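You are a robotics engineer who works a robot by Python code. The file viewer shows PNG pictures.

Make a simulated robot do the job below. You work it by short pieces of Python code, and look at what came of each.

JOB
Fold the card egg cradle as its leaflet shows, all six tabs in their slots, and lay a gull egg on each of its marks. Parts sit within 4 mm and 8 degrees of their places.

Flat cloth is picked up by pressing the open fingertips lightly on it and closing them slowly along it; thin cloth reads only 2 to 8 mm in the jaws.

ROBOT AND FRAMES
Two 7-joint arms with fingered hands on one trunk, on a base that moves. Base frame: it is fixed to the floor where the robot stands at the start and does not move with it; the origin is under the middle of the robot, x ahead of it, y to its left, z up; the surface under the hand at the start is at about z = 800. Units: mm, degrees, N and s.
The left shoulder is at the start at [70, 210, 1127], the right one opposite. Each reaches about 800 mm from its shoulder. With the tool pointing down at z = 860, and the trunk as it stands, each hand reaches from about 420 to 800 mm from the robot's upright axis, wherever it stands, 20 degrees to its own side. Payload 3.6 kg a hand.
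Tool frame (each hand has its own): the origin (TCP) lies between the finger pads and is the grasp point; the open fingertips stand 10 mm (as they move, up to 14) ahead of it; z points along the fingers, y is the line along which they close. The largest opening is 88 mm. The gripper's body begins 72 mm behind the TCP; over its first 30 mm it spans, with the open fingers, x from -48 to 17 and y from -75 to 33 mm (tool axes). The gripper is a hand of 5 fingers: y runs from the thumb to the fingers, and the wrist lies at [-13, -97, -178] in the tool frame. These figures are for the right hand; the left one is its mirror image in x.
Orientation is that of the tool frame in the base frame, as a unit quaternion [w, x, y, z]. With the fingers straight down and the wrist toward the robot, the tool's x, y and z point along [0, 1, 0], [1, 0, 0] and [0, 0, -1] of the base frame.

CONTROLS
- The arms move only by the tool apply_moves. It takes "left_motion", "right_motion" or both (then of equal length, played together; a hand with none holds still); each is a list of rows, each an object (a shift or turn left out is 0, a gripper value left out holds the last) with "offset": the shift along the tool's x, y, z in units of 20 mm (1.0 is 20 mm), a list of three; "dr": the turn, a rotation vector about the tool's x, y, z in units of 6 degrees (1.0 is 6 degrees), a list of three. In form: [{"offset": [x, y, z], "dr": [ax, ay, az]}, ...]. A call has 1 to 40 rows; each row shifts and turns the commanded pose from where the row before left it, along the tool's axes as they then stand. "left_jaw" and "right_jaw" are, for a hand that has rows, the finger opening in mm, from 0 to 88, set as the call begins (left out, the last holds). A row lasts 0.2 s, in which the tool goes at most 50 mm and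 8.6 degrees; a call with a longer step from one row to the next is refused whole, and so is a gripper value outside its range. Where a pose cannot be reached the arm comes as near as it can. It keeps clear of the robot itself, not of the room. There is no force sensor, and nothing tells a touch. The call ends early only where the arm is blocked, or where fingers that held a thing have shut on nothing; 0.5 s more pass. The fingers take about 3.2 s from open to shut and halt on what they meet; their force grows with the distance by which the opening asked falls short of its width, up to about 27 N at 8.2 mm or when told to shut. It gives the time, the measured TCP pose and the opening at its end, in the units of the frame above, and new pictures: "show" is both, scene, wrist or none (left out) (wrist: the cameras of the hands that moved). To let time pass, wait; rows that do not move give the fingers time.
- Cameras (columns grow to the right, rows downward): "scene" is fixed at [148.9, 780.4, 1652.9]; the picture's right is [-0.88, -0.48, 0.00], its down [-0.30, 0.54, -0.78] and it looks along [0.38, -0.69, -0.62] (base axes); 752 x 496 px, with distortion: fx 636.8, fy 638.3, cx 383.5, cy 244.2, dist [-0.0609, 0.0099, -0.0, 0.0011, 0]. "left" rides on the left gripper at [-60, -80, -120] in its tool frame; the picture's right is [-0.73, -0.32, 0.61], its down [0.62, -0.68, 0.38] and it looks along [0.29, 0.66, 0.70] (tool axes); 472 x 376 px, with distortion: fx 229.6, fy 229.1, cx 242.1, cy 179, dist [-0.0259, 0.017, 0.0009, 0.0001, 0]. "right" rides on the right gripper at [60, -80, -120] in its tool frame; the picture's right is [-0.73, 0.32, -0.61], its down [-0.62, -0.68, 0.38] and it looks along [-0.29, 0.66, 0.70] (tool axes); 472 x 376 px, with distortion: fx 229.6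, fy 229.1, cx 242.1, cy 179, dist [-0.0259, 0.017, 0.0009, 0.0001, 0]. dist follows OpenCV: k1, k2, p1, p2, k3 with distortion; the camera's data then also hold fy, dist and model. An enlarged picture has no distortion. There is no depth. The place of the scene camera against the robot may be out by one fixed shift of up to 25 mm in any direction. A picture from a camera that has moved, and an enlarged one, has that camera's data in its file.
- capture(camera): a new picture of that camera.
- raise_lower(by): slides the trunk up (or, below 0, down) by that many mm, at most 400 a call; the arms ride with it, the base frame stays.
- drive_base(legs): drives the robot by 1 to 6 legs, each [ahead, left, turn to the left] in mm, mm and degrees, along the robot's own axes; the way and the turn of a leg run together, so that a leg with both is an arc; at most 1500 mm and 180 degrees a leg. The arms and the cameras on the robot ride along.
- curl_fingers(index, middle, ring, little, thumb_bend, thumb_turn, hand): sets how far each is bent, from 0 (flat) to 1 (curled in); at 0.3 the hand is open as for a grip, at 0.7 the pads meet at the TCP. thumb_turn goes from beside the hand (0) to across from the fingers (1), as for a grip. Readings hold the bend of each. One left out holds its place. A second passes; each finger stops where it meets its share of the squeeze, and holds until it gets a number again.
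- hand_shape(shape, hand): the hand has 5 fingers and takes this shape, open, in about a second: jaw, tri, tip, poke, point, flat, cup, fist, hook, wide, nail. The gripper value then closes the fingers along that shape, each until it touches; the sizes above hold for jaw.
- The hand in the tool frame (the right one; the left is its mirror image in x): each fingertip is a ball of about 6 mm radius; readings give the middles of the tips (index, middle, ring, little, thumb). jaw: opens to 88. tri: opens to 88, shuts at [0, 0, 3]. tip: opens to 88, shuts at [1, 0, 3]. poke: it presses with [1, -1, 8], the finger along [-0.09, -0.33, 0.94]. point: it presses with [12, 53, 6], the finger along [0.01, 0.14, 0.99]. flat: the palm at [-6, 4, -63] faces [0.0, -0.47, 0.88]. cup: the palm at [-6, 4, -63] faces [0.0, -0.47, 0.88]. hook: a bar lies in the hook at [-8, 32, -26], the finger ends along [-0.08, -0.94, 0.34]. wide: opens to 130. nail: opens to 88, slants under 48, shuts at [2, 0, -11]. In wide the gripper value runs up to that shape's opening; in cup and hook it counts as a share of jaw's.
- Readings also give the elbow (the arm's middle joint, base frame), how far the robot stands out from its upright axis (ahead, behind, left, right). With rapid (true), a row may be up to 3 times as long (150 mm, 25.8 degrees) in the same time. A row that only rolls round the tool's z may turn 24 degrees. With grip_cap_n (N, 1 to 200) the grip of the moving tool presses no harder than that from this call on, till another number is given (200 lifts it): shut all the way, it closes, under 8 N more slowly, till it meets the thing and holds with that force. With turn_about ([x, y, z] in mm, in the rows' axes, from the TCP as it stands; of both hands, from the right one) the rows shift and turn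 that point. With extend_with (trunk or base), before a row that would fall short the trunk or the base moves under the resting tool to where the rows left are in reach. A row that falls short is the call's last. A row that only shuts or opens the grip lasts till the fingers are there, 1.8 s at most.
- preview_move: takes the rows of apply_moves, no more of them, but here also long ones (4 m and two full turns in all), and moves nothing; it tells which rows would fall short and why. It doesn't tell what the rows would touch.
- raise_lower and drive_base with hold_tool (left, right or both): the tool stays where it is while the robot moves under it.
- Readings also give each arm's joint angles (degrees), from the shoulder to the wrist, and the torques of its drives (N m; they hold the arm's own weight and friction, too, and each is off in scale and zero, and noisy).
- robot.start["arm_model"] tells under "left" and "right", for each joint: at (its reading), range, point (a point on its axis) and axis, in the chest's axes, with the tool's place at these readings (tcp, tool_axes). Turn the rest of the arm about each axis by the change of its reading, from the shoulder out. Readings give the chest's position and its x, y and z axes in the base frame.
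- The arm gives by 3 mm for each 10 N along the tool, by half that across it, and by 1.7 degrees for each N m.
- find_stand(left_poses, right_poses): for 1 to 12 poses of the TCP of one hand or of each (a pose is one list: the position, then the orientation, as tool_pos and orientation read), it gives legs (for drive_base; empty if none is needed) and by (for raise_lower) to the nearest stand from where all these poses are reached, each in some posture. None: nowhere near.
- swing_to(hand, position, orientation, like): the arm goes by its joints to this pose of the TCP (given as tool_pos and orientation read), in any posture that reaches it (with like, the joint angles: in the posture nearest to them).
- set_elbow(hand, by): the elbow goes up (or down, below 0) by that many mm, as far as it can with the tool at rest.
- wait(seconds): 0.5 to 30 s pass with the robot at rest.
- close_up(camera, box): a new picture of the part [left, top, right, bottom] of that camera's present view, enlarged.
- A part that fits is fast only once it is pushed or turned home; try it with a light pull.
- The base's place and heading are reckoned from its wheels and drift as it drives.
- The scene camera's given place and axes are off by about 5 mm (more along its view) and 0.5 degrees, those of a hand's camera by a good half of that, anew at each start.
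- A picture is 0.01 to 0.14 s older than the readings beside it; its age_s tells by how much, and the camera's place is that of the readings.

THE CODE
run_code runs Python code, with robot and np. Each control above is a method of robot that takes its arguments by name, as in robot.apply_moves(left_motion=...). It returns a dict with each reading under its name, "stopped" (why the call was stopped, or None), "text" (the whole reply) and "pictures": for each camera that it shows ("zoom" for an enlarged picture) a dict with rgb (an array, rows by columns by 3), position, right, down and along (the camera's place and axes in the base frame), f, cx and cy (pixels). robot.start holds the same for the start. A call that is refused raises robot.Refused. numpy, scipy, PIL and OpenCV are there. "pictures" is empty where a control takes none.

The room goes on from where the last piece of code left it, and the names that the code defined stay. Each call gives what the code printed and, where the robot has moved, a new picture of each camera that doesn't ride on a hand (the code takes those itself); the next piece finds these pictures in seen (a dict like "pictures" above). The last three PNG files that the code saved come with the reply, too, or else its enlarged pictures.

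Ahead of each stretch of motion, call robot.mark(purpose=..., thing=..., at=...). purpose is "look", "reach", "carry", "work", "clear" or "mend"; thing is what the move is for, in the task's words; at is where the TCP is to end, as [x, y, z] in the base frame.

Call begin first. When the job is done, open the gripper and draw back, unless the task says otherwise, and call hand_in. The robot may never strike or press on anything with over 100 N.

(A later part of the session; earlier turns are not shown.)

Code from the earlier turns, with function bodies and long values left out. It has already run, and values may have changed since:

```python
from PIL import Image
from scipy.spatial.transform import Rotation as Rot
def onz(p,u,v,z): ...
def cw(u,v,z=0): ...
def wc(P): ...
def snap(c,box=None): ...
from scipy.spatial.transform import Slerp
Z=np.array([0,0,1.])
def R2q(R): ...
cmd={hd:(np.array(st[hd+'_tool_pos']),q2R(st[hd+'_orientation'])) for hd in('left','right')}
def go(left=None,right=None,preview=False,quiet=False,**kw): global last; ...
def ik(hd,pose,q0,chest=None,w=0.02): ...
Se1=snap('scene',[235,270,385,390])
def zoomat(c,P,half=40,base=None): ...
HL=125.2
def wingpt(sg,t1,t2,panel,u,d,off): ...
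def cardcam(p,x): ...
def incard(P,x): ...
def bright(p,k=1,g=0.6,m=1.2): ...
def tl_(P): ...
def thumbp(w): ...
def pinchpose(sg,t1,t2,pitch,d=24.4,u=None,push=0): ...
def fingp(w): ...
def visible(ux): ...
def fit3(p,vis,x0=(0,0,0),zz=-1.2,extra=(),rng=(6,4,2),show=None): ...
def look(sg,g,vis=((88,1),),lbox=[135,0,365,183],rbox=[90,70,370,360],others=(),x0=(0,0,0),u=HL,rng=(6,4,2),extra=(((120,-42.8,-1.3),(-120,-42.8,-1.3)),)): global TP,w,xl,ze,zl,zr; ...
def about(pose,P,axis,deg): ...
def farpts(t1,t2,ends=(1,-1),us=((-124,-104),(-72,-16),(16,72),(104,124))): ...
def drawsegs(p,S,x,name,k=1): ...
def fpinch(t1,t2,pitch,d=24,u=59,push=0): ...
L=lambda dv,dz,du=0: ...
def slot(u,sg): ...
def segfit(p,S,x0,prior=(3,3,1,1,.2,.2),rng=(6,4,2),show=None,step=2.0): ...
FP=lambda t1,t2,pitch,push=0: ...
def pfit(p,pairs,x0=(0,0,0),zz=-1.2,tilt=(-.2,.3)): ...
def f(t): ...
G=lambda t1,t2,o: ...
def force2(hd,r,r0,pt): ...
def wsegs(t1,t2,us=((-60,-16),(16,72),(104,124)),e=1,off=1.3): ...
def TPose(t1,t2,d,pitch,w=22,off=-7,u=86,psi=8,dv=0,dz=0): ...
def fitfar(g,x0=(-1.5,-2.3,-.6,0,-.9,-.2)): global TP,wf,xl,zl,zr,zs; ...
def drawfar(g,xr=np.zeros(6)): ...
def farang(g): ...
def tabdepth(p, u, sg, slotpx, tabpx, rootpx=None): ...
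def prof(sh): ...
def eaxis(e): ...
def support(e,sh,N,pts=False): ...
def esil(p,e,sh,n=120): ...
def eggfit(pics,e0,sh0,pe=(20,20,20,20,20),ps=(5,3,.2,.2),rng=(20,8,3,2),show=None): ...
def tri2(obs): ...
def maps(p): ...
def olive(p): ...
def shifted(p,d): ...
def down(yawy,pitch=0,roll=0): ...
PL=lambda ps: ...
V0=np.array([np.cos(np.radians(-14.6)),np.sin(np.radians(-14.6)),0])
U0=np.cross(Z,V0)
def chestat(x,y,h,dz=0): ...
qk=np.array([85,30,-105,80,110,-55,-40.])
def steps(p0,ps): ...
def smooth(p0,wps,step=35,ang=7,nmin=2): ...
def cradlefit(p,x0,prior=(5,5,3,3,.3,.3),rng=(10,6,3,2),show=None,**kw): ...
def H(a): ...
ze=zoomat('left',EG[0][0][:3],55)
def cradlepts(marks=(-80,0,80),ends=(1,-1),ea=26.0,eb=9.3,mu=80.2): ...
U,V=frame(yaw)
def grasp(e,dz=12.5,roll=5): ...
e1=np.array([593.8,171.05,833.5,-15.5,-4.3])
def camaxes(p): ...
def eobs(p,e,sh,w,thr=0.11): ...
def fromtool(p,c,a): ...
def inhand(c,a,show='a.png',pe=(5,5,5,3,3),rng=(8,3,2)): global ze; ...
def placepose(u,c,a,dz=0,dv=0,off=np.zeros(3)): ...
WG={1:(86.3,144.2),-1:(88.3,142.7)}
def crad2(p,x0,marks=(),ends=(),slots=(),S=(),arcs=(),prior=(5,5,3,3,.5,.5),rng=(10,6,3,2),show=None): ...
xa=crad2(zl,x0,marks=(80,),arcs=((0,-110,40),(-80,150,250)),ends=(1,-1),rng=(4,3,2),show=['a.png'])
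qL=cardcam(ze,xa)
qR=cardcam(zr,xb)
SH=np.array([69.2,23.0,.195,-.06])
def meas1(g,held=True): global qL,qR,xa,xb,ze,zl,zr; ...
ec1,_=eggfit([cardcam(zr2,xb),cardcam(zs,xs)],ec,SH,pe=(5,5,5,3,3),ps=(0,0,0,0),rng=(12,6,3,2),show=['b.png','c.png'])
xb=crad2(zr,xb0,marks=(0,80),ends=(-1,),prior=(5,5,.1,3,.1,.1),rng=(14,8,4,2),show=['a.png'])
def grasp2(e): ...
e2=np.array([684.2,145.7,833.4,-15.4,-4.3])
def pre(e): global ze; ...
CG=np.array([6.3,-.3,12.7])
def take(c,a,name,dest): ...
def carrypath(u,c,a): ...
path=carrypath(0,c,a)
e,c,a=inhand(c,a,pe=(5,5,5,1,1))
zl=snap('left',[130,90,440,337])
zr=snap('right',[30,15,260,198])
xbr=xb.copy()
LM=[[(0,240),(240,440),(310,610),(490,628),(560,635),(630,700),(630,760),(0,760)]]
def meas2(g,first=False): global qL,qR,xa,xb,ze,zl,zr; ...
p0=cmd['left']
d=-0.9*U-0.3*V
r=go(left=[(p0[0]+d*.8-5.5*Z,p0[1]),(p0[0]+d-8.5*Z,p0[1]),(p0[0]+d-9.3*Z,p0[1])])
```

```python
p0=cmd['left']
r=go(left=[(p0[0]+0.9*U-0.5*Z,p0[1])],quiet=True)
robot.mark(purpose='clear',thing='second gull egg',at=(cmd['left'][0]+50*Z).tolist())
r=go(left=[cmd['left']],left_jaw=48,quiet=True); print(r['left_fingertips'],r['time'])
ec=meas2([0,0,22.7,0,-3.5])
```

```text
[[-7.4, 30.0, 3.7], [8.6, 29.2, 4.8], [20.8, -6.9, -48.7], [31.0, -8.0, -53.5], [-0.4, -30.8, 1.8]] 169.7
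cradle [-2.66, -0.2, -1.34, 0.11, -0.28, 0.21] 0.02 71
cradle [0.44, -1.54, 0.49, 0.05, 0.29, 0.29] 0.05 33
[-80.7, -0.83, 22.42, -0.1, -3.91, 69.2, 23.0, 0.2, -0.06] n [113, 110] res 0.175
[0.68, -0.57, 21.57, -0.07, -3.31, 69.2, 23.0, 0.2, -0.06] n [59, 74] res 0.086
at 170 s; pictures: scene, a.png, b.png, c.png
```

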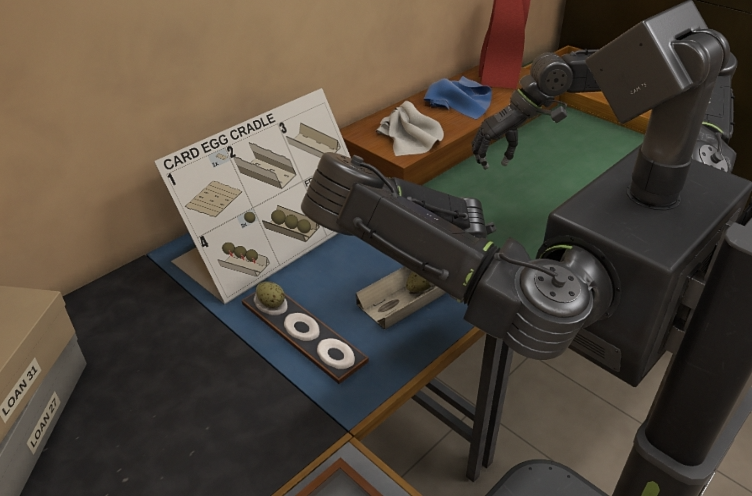

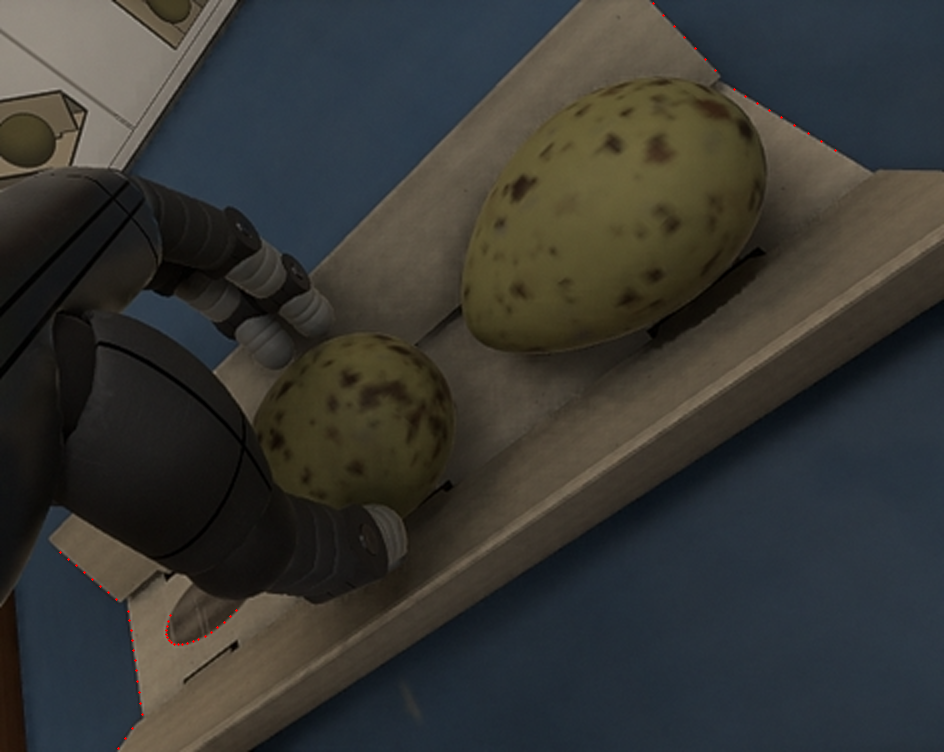

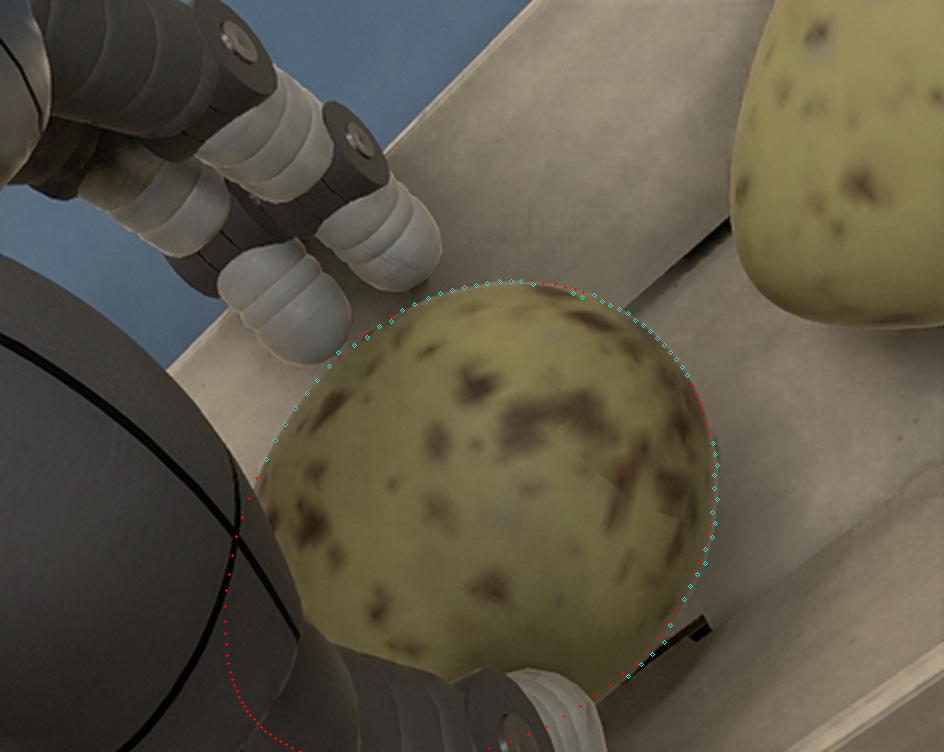

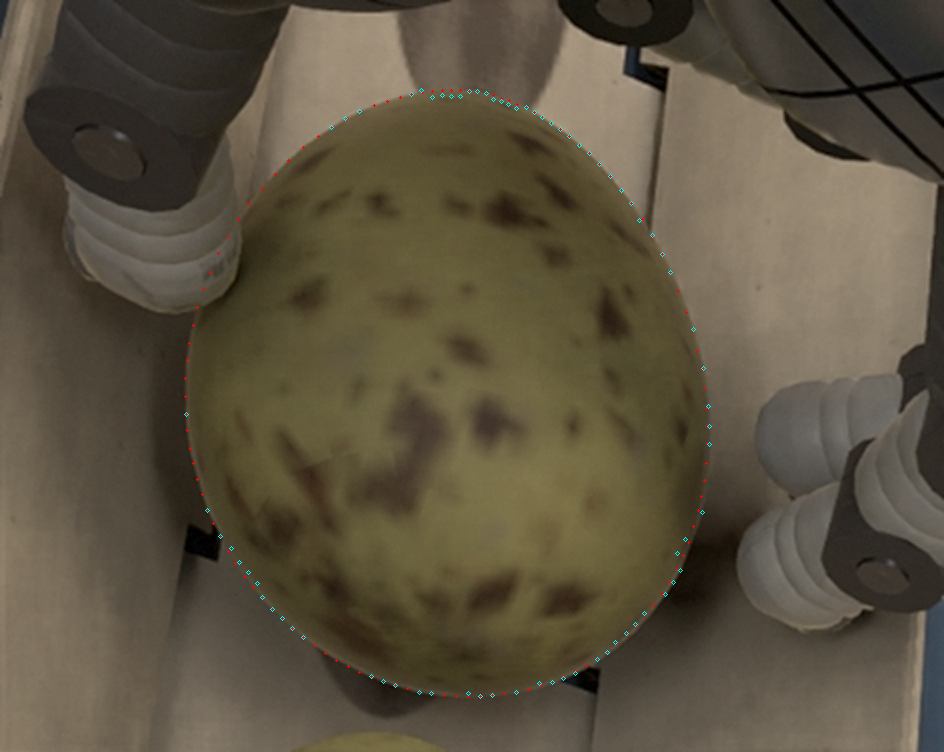

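```python
ec2=ec.copy()
e3=np.r_[e2[:3]+(e2[:3]-e1[:3])*[1,1,0],-15.4,-4.3]; g3=grasp2(e3); g3=(g3[0]+[-1.8,2.8,2.2],g3[1]); print(e3,V0@e3[:3])
p0=cmd['left']; sl=Slerp([0,1],Rot.concatenate([p0[1],g3[1]]))
path=[(p0[0]+10*Z,p0[1]),(p0[0]+30*Z,p0[1])]
path+=smooth(path[-1],[(p0[0]+54*Z+18*U+12*V,sl(.1)),(g3[0]+50*Z-30*U0-36*V0,sl(.93)),(g3[0]+25*Z,g3[1])],step=35)
for p in path: print(wc(p[0]),'V0 max',max(V0@(p[0]+p[1].apply(q)) for q in ([48,35,-60],[10,50,-20],[-15,50,-20])).round(0))
print('leaflet foot',V0@onz(Se1,*H((47,283)),801))
r=go(left=path,preview=True)
assert r['text'].startswith('every row')
robot.mark(purpose='reach',thing='third gull egg',at=g3[0].tolist())
r=go(left=path)
e,c,a=pre(e3); print('to go',cmd['left'][1].apply(c-CG))
```

```text
[774.6 120.3 833.4 -15.4  -4.3] 719.2509761907763
[-7.9 -1.3 45.6] V0 max 597.0
[-7.9 -1.3 65.6] V0 max 597.0
[-0.7  3.7 78.3] V0 max 602.0
[ 9.3 10.2 89.5] V0 max 610.0
[22.7 17.5 90.3] V0 max 618.0
[38.9 24.9 91.1] V0 max 628.0
[57.7 32.2 91.8] V0 max 640.0
[78.7 39.4 92.4] V0 max 651.0
[101.3  46.9  92.9] V0 max 662.0
[124.7  54.9  93.3] V0 max 673.0
[148.2  63.7  93.5] V0 max 683.0
[171.   73.5  93.7] V0 max 693.0
[192.2  84.3  93.7] V0 max 704.0
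[211.3  95.9  93.8] V0 max 716.0
[227.9 108.2  91.3] V0 max 728.0
[242.6 122.2  79.4] V0 max 742.0
[254.1 133.8  68.8] V0 max 754.0
leaflet foot 794.0060859019451
every row is in reach
left fingertips at the last pose, as now bent (base frame): [[754.0, 99.0, 866.0], [770.0, 95.0, 868.0], [788.0, 128.0, 920.0], [797.0, 127.0, 926.0], [778.0, 156.0, 869.0]]
t 173.9 stopped None
left tcp(card) [254.2 133.7  68.6] err [ 0.1 -0.1 -0.2] rot err [-0.12, 0.1, 0.12] w 47.7
   q [88.0, 44.3, -101.8, 61.1, 132.8, -66.3, -87.6] tau [15.6, 0.16, 5.05, -0.27, 0.38, 0.18, 0.01]
right tcp(card) [-225.2   31.4  187.5] err [ 2.2 -1.  -1.9] rot err [0.0, 0.0, 0.0] w 27.8
   q [121.7, 72.4, -116.8, 122.7, 104.7, -51.5, -8.7] tau [8.24, -5.09, 5.94, -0.34, 0.13, 0.52, 0.08]
[775.01, 123.03, 832.19, -15.21, -4.39, 69.2, 23.0, 0.2, -0.06] n [73] res 0.056
egg in tool [6.01, -1.59, 37.81] [0.987, -0.007, 0.163]
to go [  2.2   0.7 -25. ]
at 174 s; pictures: scene, a.png
```

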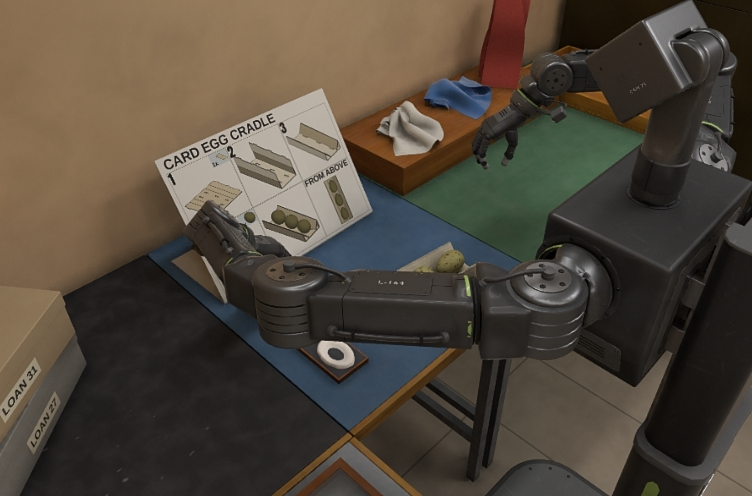

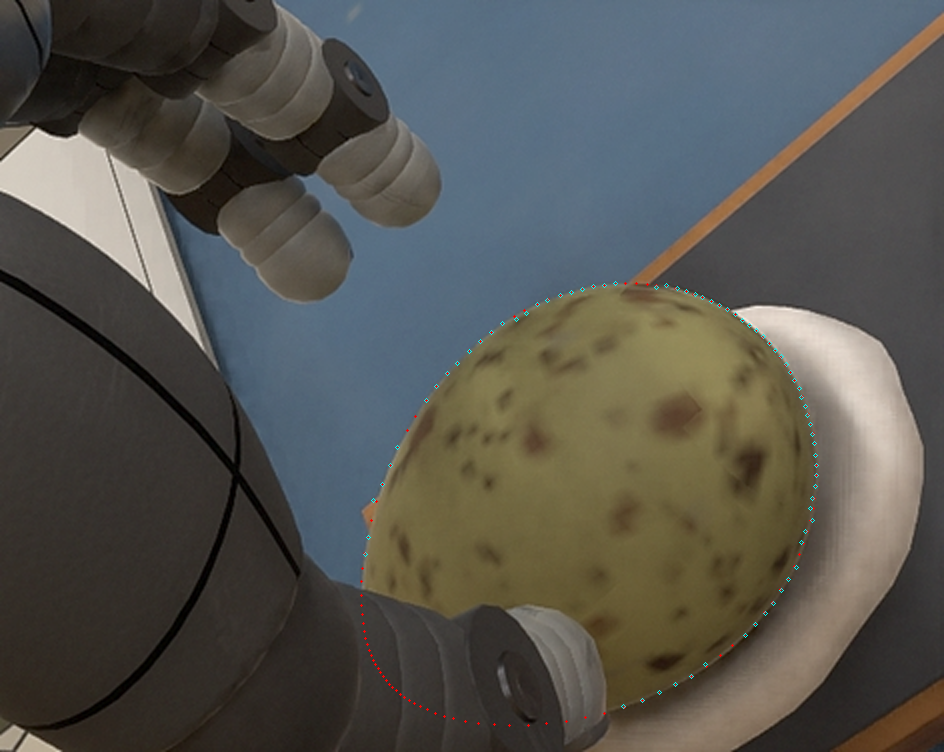

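```python
p0=cmd['left']; d=p0[1].apply(c-CG)
go(left=[(p0[0]+d*[.6,.6,.3],p0[1]),(p0[0]+d*[1,1,.75],p0[1]),(p0[0]+d,p0[1])],left_jaw=58,quiet=True)
e,c,a=inhand(CG,a,pe=(5,5,5,1,1)); d=c-CG
assert np.linalg.norm(d)<4,d
p0=cmd['left']; p1=(p0[0]+p0[1].apply(d*.8),p0[1]) if np.linalg.norm(d)>1 else p0
r=go(left=[p1]*7,left_jaw=0,grip_cap_n=5,quiet=True); print(r['left_fingertips'],r['left_gripper_width'])
e,c,a=inhand(CG,a,pe=(5,5,5,1,1)); assert 35<r['left_gripper_width']<46 and np.linalg.norm(c-CG)<3.5
robot.mark(purpose='carry',thing='third gull egg to its mark',at=placepose(80.2,c,a,0)[0].tolist())
r=go(left=[(p1[0]+3*Z,p1[1]),(p1[0]+8*Z,p1[1])],quiet=True); print(r['left_gripper_width'])
e,c,a=inhand(c,a,show='b.png',pe=(5,5,5,1,1))
oL=-0.5*U-1.5*V-0.3*Z
pp=placepose(80.2,c,a,11,off=oL); p0=cmd['left']; sl=Slerp([0,1],Rot.concatenate([p0[1],pp[1]]))
path=smooth(p0,[(p0[0]+24*Z-8*U0-12*V0,sl(.03)),((p0[0]+pp[0])/2+[0,0,40],sl(.48)),(pp[0]+30*Z+9*U+6*V,sl(.97)),pp],step=30,ang=7)
for p in path: print(wc(p[0]+p[1].apply(c)))
go(left=path+[(pp[0]-11*Z,pp[1])],preview=True)
```

```text
[775.71, 121.31, 831.9, -14.74, -4.47, 69.2, 23.0, 0.2, -0.06] n [59] res 0.058
egg in tool [5.27, 1.35, 13.69] [0.986, -0.013, 0.165]
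[[-7.0, 26.4, 2.6], [7.1, 24.1, 2.6], [20.3, -5.6, -50.9], [30.1, -6.7, -55.2], [0.0, -27.1, 1.6]] 39.7
[774.9, 121.47, 832.26, -11.89, -4.51, 69.2, 23.0, 0.2, -0.06] n [59] res 0.067
egg in tool [5.78, -0.24, 11.93] [0.984, -0.063, 0.165]
39.7
[774.72, 122.46, 839.66, -11.98, -4.33, 69.2, 23.0, 0.2, -0.06] n [65] res 0.044
egg in tool [5.78, -0.29, 12.05] [0.984, -0.064, 0.165]
[250.8 136.2  54.2]
[244.5 129.1  64.1]
[235.5 120.8  67.7]
[224.  111.5  71. ]
[210.2 101.4  73.6]
[194.8  90.7  75.4]
[179.1  79.5  76.3]
[164.2  67.8  76.5]
[149.   55.1  76. ]
[133.9  42.1  74.8]
[119.6  29.9  72.9]
[107.   19.3  70.3]
[96.7 10.9 67.2]
[88.8  4.8 63.7]
[83.3  1.  50.2]
[79.7 -1.5 33.7]
every row is in reach
left fingertips at the last pose, as now bent (base frame): [[598.0, -10.0, 833.0], [603.0, 3.0, 834.0], [580.0, 24.0, 891.0], [584.0, 33.0, 897.0], [553.0, 19.0, 834.0]]
at 178 s; pictures: scene, a.png, b.png
```

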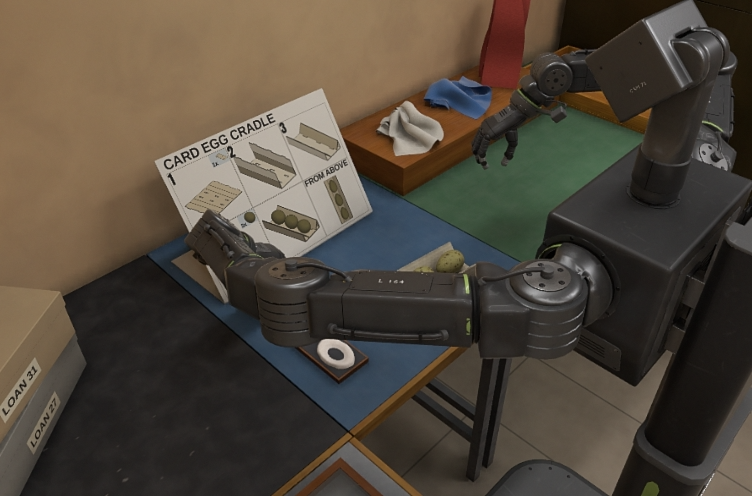

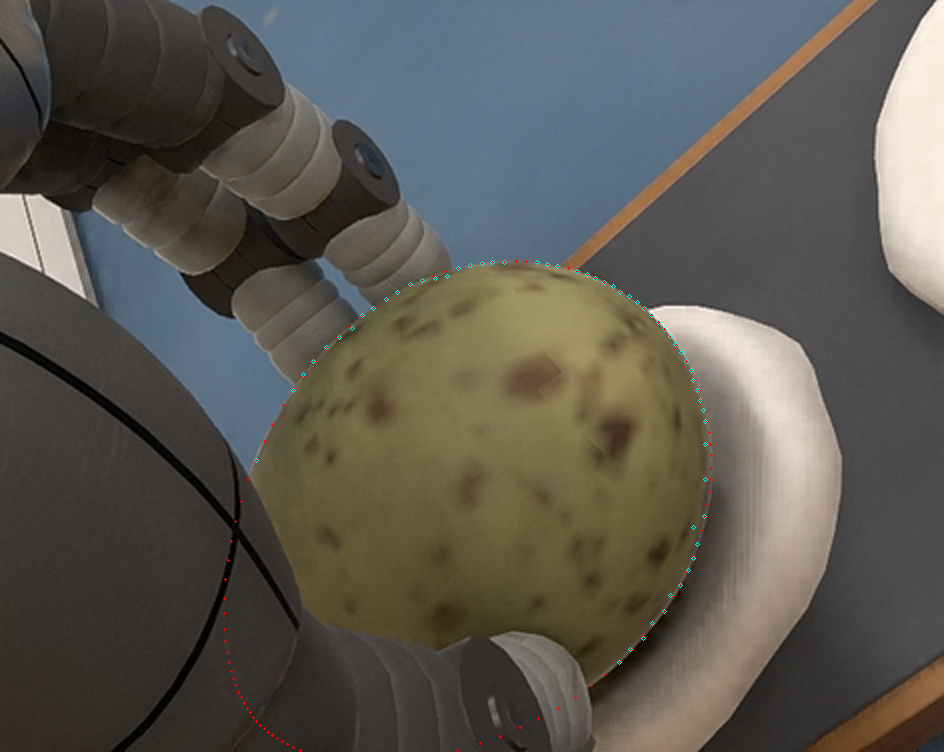

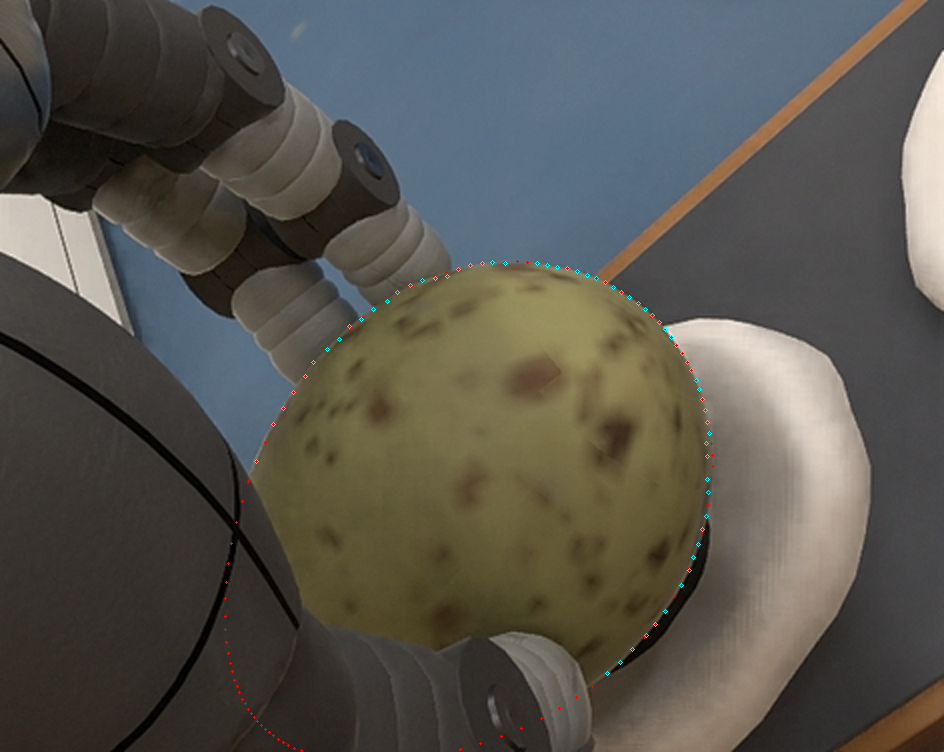

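```python
zr=snap('right',[30,15,260,198]); xbr=crad2(zr,xbr,arcs=((80,-100,100),),ends=(-1,1),prior=(5,5,.5,.5,.1,.1))
r=go(left=path); print(r['left_fingertips'])
e,c,a=inhand(c,a,pe=(5,5,5,1,1))
zl=snap('left',[150,60,470,315]); zr=snap('right',[30,15,260,198])
Image.fromarray(bright(zl,2,.8,1.2)).save('b.png'); Image.fromarray(bright(zr,2,.8,1.2)).save('c.png')
```

```text
cradle [-0.55, 0.06, 0.34, -0.07, 0.3, 0.29] 0.22 80
t 181.8 stopped None
left tcp(card) [72.6  0.1 45.6] err [-0.3  1.8  0.4] rot err [-0.11, 0.09, 0.22] w 39.2
   q [98.1, 36.0, -119.2, 128.9, 39.5, -71.8, 96.2] tau [11.75, -0.5, 5.07, 0.39, -0.42, 0.02, -0.08]
right tcp(card) [-225.7   31.5  187.4] err [ 1.7 -0.9 -2. ] rot err [0.0, 0.0, 0.0] w 27.8
   q [121.7, 72.3, -116.7, 122.6, 104.8, -51.6, -8.7] tau [8.88, -4.55, 6.08, 0.13, 0.07, 0.49, 0.1]
[[-7.0, 26.4, 2.6], [7.1, 24.1, 2.6], [21.0, -3.8, -53.5], [30.7, -4.7, -58.6], [0.0, -27.1, 1.6]]
[579.1, 10.4, 836.22, 67.91, -4.68, 69.2, 23.0, 0.2, -0.06] n [64] res 0.091
egg in tool [5.83, -0.38, 11.93] [0.984, -0.059, 0.165]
at 182 s; pictures: scene, a.png, b.png, c.png
```

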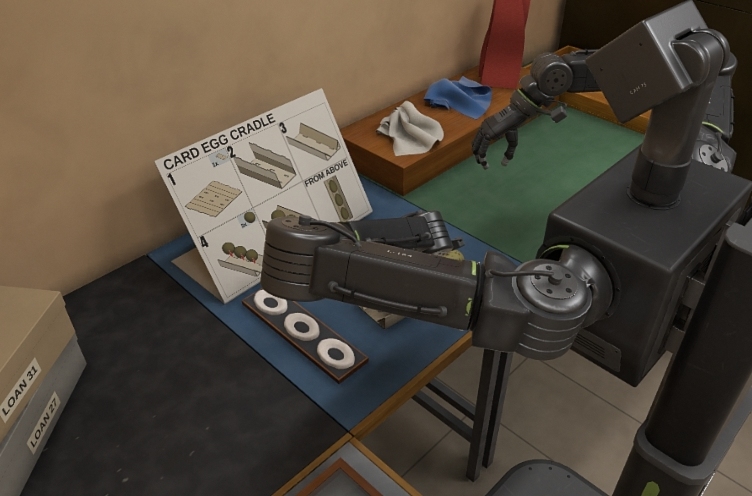

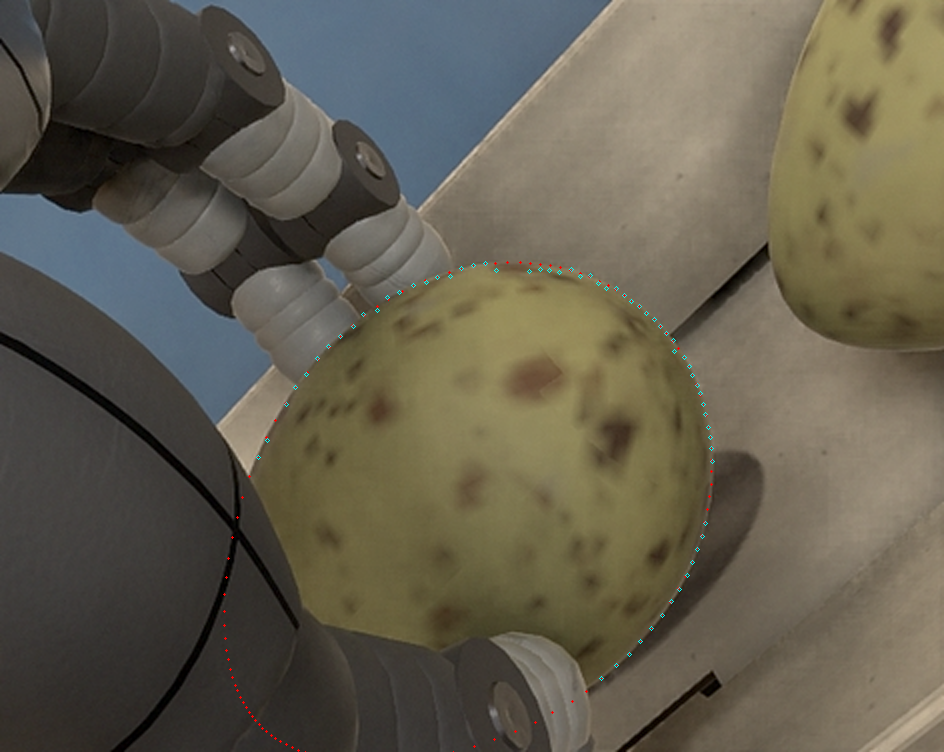

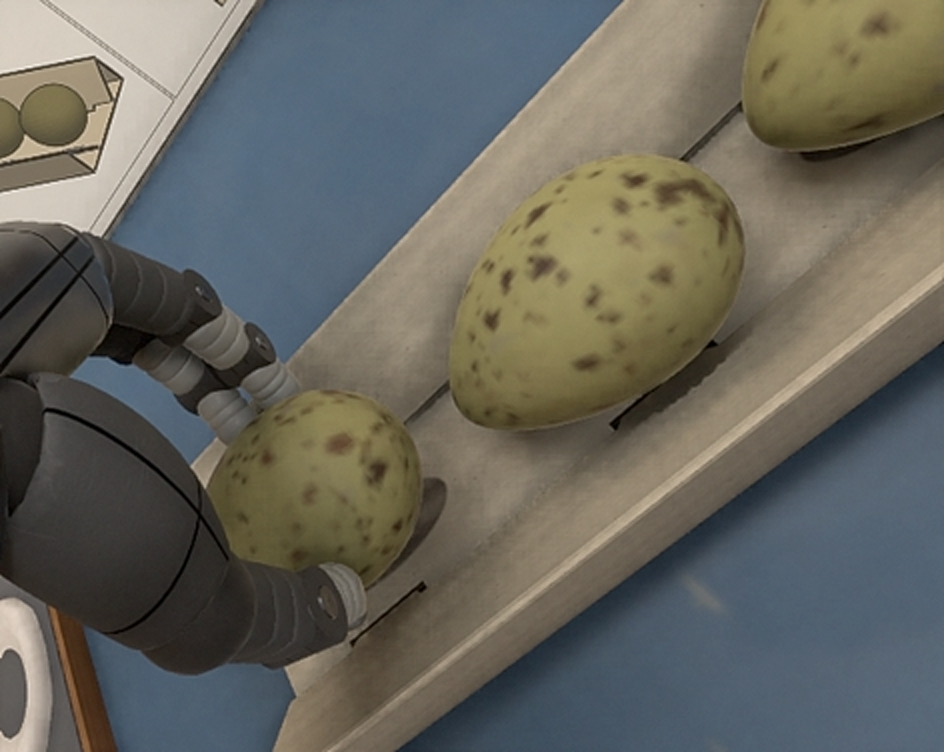

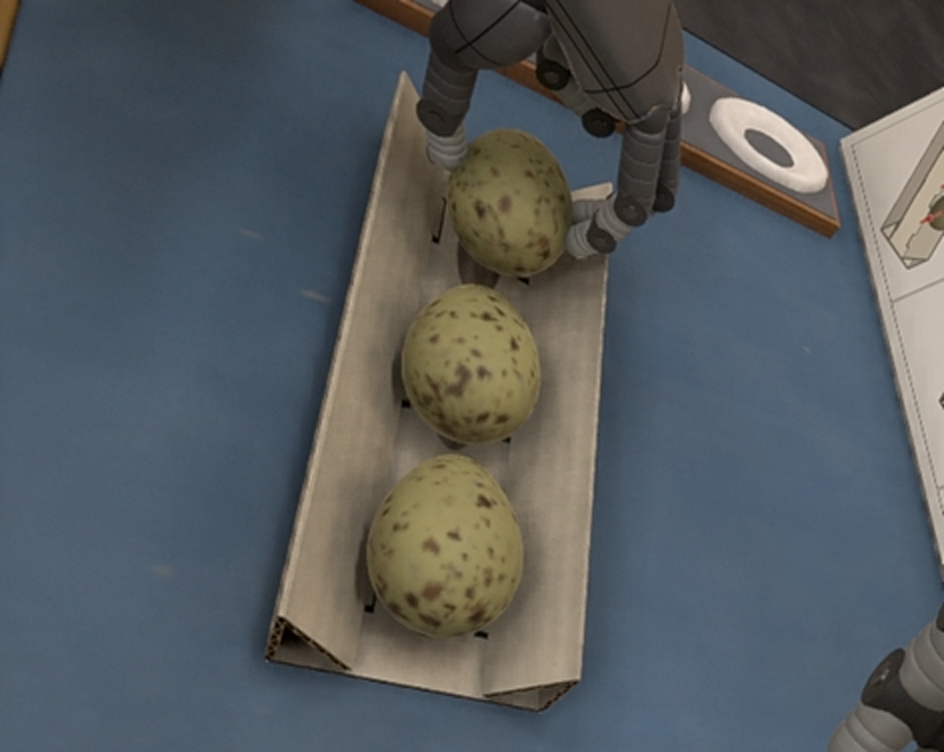

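```python
def meas3(g,first=False):
    global zl,zr,ze,xa,xb,qL,qR
    zl=snap('left',[150,70,470,325]); zr=snap('right',[30,15,260,198]); ze=snap('left',[180,150,330,270]); zr2=zoomat('right',cw(80,0,g[2]),28)
    S=[((HL,-18,0),(HL,-11,0))]*2+[(wingpt(-1,*WG[-1],2,HL,8,-1.3),wingpt(-1,*WG[-1],2,HL,33,-1.3)),((26,20.23,2.9),(38,20.23,2.9)),((-58,20.23,2.9),(-42,20.23,2.9)),((78,-16.1,0),(88,-16.1,0))]
    xa=crad2(zl,np.r_[xa[:4],-.25,.24],arcs=(((80,160,250),) if first else ()),S=S,prior=(5,5,2,.2,.05,.05),rng=(8,4,2,1.5),show=['a.png'])
    xb=crad2(zr,xbr,ends=(-1,),prior=(5,5,.1,.02,.02,.02),rng=(4,2))
    qL=cardcam(ze,xa); qR=cardcam(zr2,xb); qL['mask']=LM; qR['mask']=[[(150,100),(330,100),(330,260),(290,330),(150,330)]]
    eggfit([cardcam(zl,xa),cardcam(zr,xb)],ec2,SH,pe=(5,5,5,3,3),ps=(0,0,0,0),rng=(8,3,2))
    return eggfit([qL,qR],g,SH,pe=(5,5,5,3,3),ps=(0,0,0,0),rng=(12,6,3,2),show=['b.png','c.png'])[0]
ec=meas3([79,0,34.5,0,-4.3],True)
```

```text
cradle [-1.65, -0.79, -1.87, 0.25, -0.24, 0.24] 0.11 47
cradle [-0.46, 0.04, 0.34, -0.07, 0.3, 0.29] 0.22 33
[-0.05, -1.07, 22.42, -0.27, -3.72, 69.2, 23.0, 0.2, -0.06] n [119, 118] res 0.162
[79.14, 2.65, 33.85, 1.8, -3.48, 69.2, 23.0, 0.2, -0.06] n [64, 63] res 0.091
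at 182 s; pictures: a.png, b.png, c.png
```

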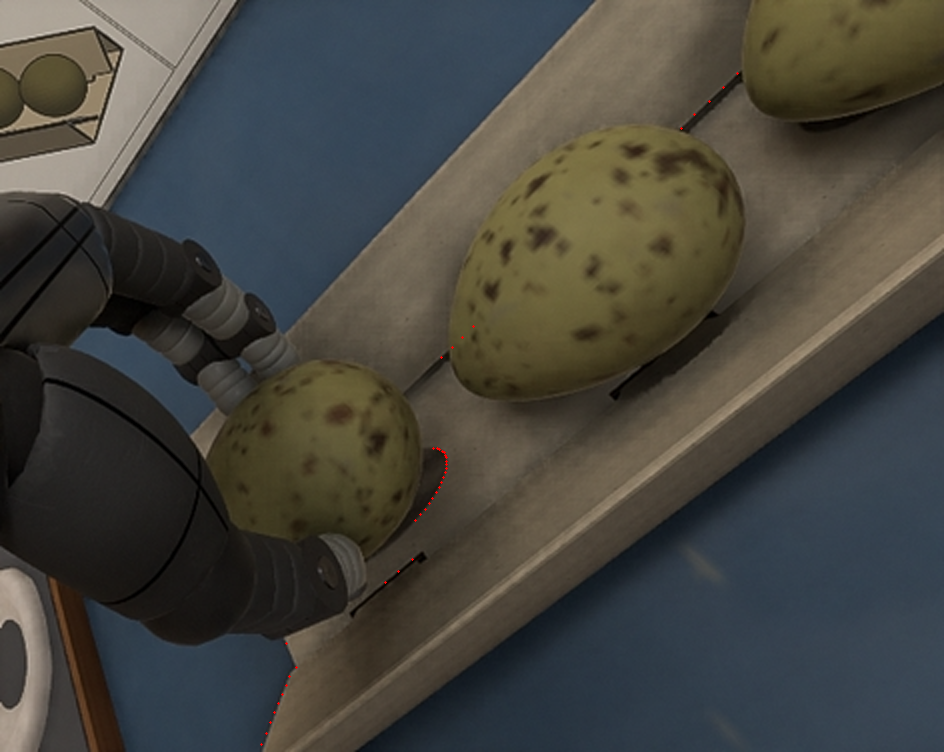

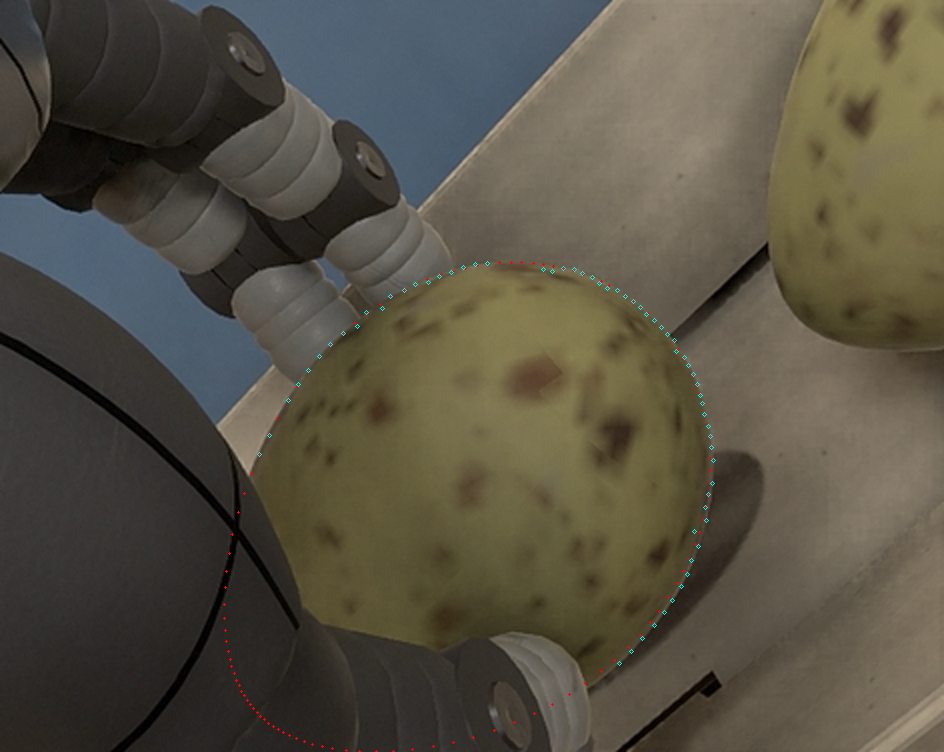

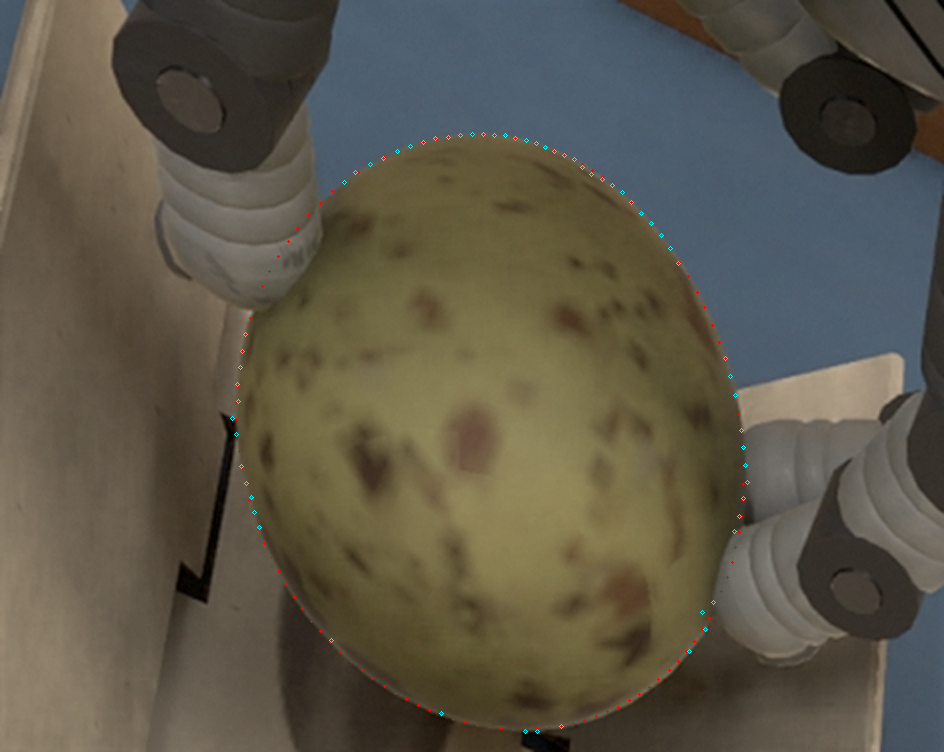

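```python
p0=cmd['left']; d=1.1*U-2.2*V; ctr=p0[0]+p0[1].apply(c); q1=about(p0,ctr,Z,1.0)
r=go(left=[(q1[0]+d*.85-6.5*Z,q1[1]),(q1[0]+d-10.4*Z,q1[1]),(q1[0]+d-11.5*Z,q1[1])]); print(r['left_fingertips'])
ec=meas3([80,0.3,22.5,0.5,-3.5])
```

```text
t 183.2 stopped None
left tcp(card) [74.5 -2.2 33.9] err [0.5 1.5 0.2] rot err [-0.09, -0.01, 0.14] w 39.1
   q [96.9, 35.4, -120.5, 128.5, 37.6, -72.0, 98.3] tau [12.3, -0.97, 4.87, 0.86, -0.36, -0.03, -0.02]
right tcp(card) [-225.7   31.6  187.2] err [ 1.7 -0.8 -2.2] rot err [0.0, 0.0, 0.0] w 27.8
   q [121.7, 72.3, -116.7, 122.6, 104.8, -51.6, -8.7] tau [9.04, -4.94, 5.82, 0.19, 0.05, 0.44, 0.11]
[[-6.8, 26.4, 4.3], [7.1, 24.1, 2.6], [21.0, -3.8, -53.5], [30.7, -4.7, -58.6], [0.0, -27.1, 1.6]]
cradle [-0.36, -1.39, -0.61, 0.42, -0.24, 0.24] 0.14 23
cradle [1.11, -1.1, 0.34, -0.07, 0.3, 0.29] 0.23 33
[0.13, -0.9, 22.32, 3.95, -9.71, 69.2, 23.0, 0.2, -0.06] n [118, 102] res 0.183
[79.3, -0.36, 23.34, 0.05, -2.89, 69.2, 23.0, 0.2, -0.06] n [60, 48] res 0.086
at 183 s; pictures: scene, a.png, b.png, c.png
```

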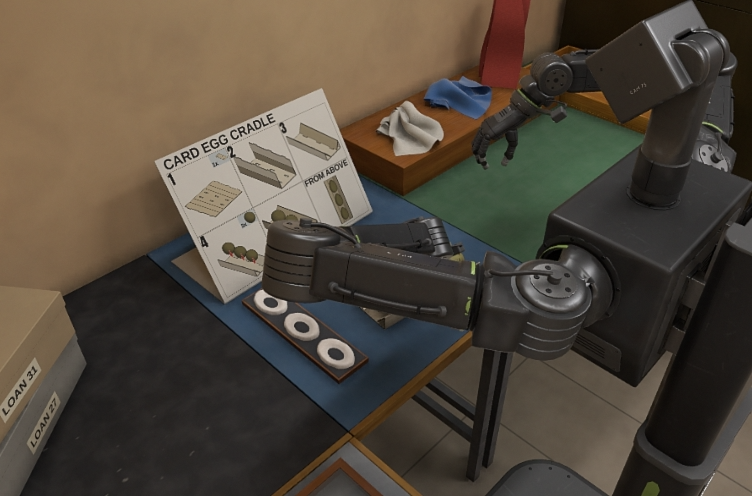

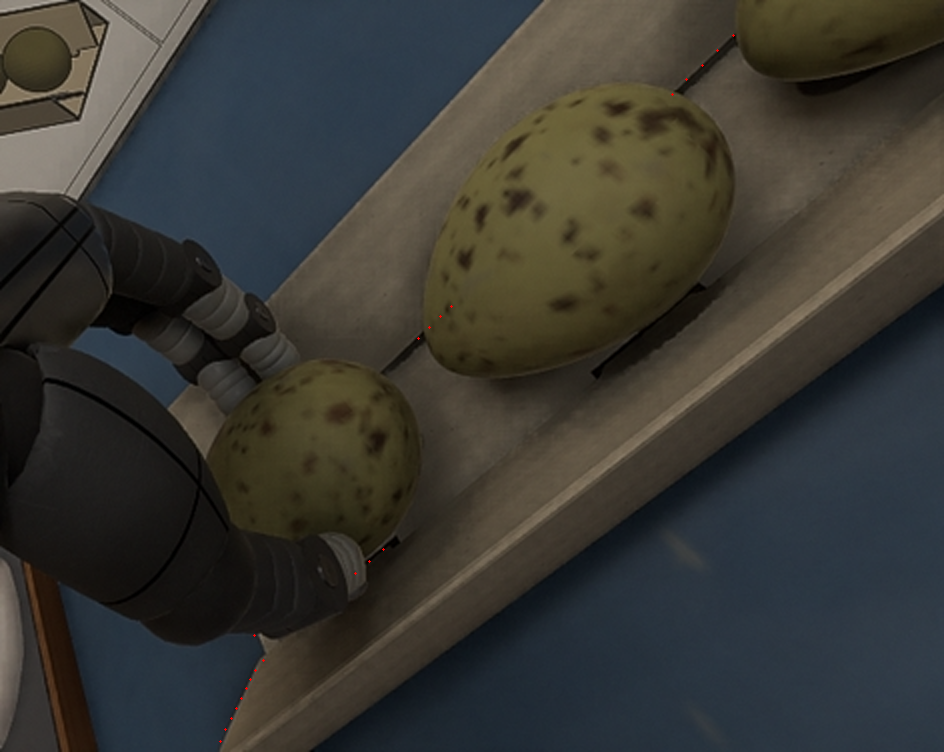

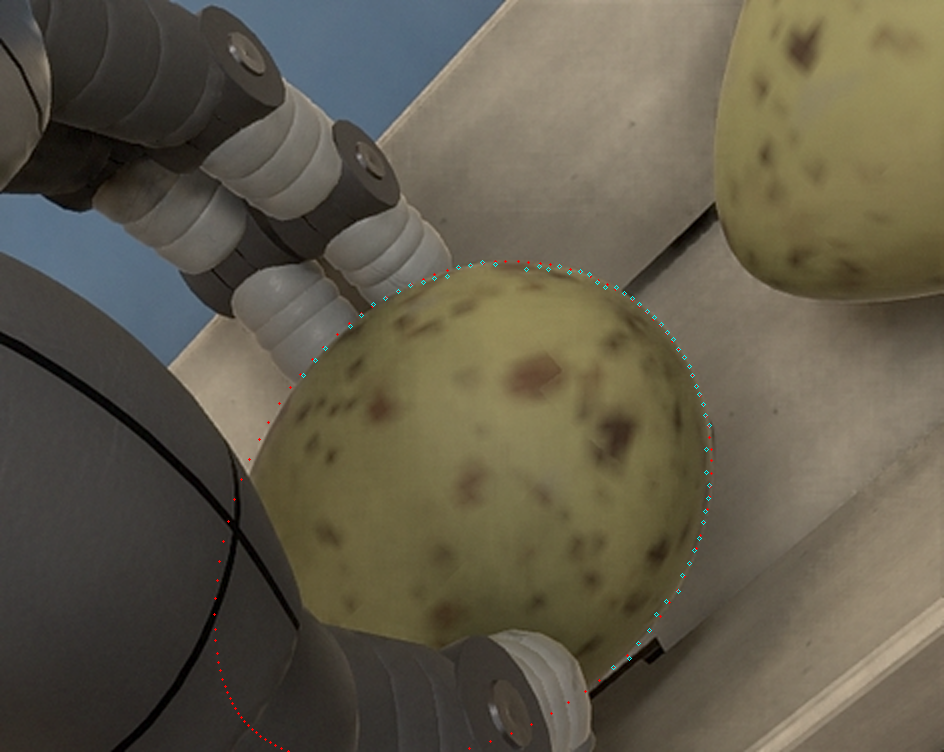

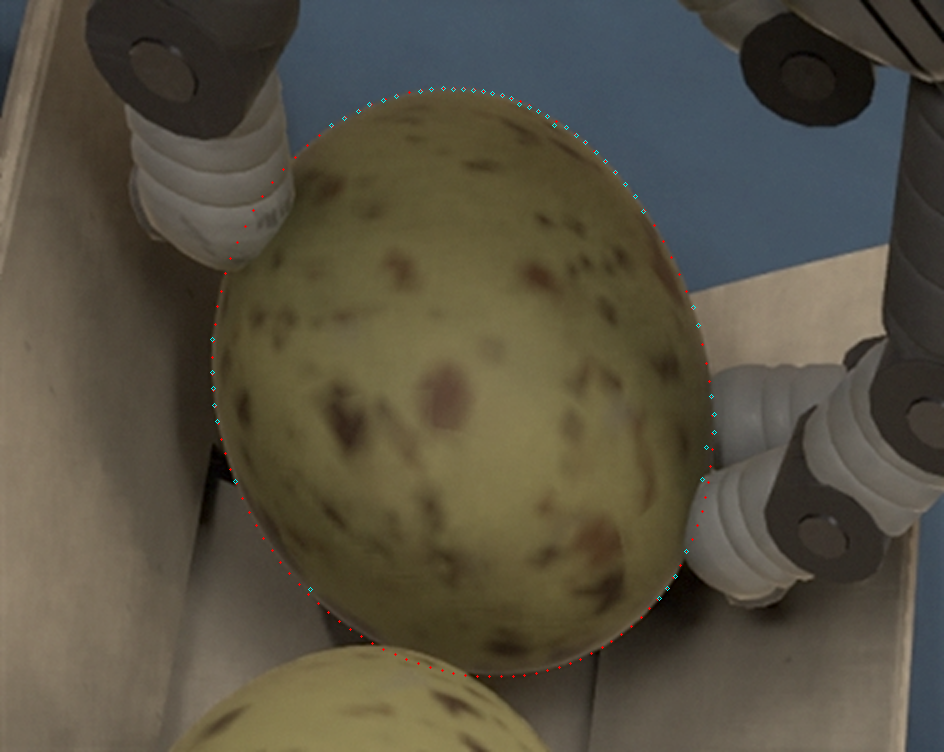

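```python
home=(np.array([600,225,1000.]),down(-80,0,3))
robot.mark(purpose='clear',thing='third gull egg',at=home[0].tolist())
r=go(left=[cmd['left']],left_jaw=48,quiet=True); print(r['left_fingertips'],r['time'])
ec=meas3([80,0,22.5,0,-3.5])
p0=cmd['left']; sl=Slerp([0,1],Rot.concatenate([p0[1],home[1]]))
path=[(p0[0]+10*Z,p0[1]),(p0[0]+30*Z,p0[1])]; path+=smooth(path[-1],[(p0[0]+62*Z+14*U,sl(.1)),home],step=38)
go(left=path,preview=True); print(ik('left',home,qk))
```

```text
[[-7.9, 29.8, 3.4], [7.7, 30.9, 3.5], [21.6, -5.5, -48.9], [31.7, -7.6, -54.5], [-0.1, -30.4, 3.5]] 184.6
cradle [-2.91, -7.47, 8.09, 0.44, -0.25, 0.24] 0.08 19
cradle [1.14, -1.01, 0.34, -0.07, 0.3, 0.29] 0.21 33
[-0.4, -1.52, 24.18, 1.36, -5.38, 69.2, 23.0, 0.2, -0.06] n [44, 104] res 0.241
[79.62, 0.51, 23.01, 0.06, -2.64, 69.2, 23.0, 0.2, -0.06] n [33, 55] res 0.08
every row is in reach
left fingertips at the last pose, as now bent (base frame): [[599.0, 195.0, 994.0], [613.0, 197.0, 996.0], [618.0, 234.0, 1049.0], [628.0, 238.0, 1054.0], [596.0, 255.0, 996.0]]
(array([ 77.6,  88.2, -66.9, 118.5, 113.9, -67.5, -37.2]), np.float64(0.006010923046141664), array([ 366.4,  507.3, 1127.4]))
at 185 s; pictures: scene, a.png, b.png, c.png
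```

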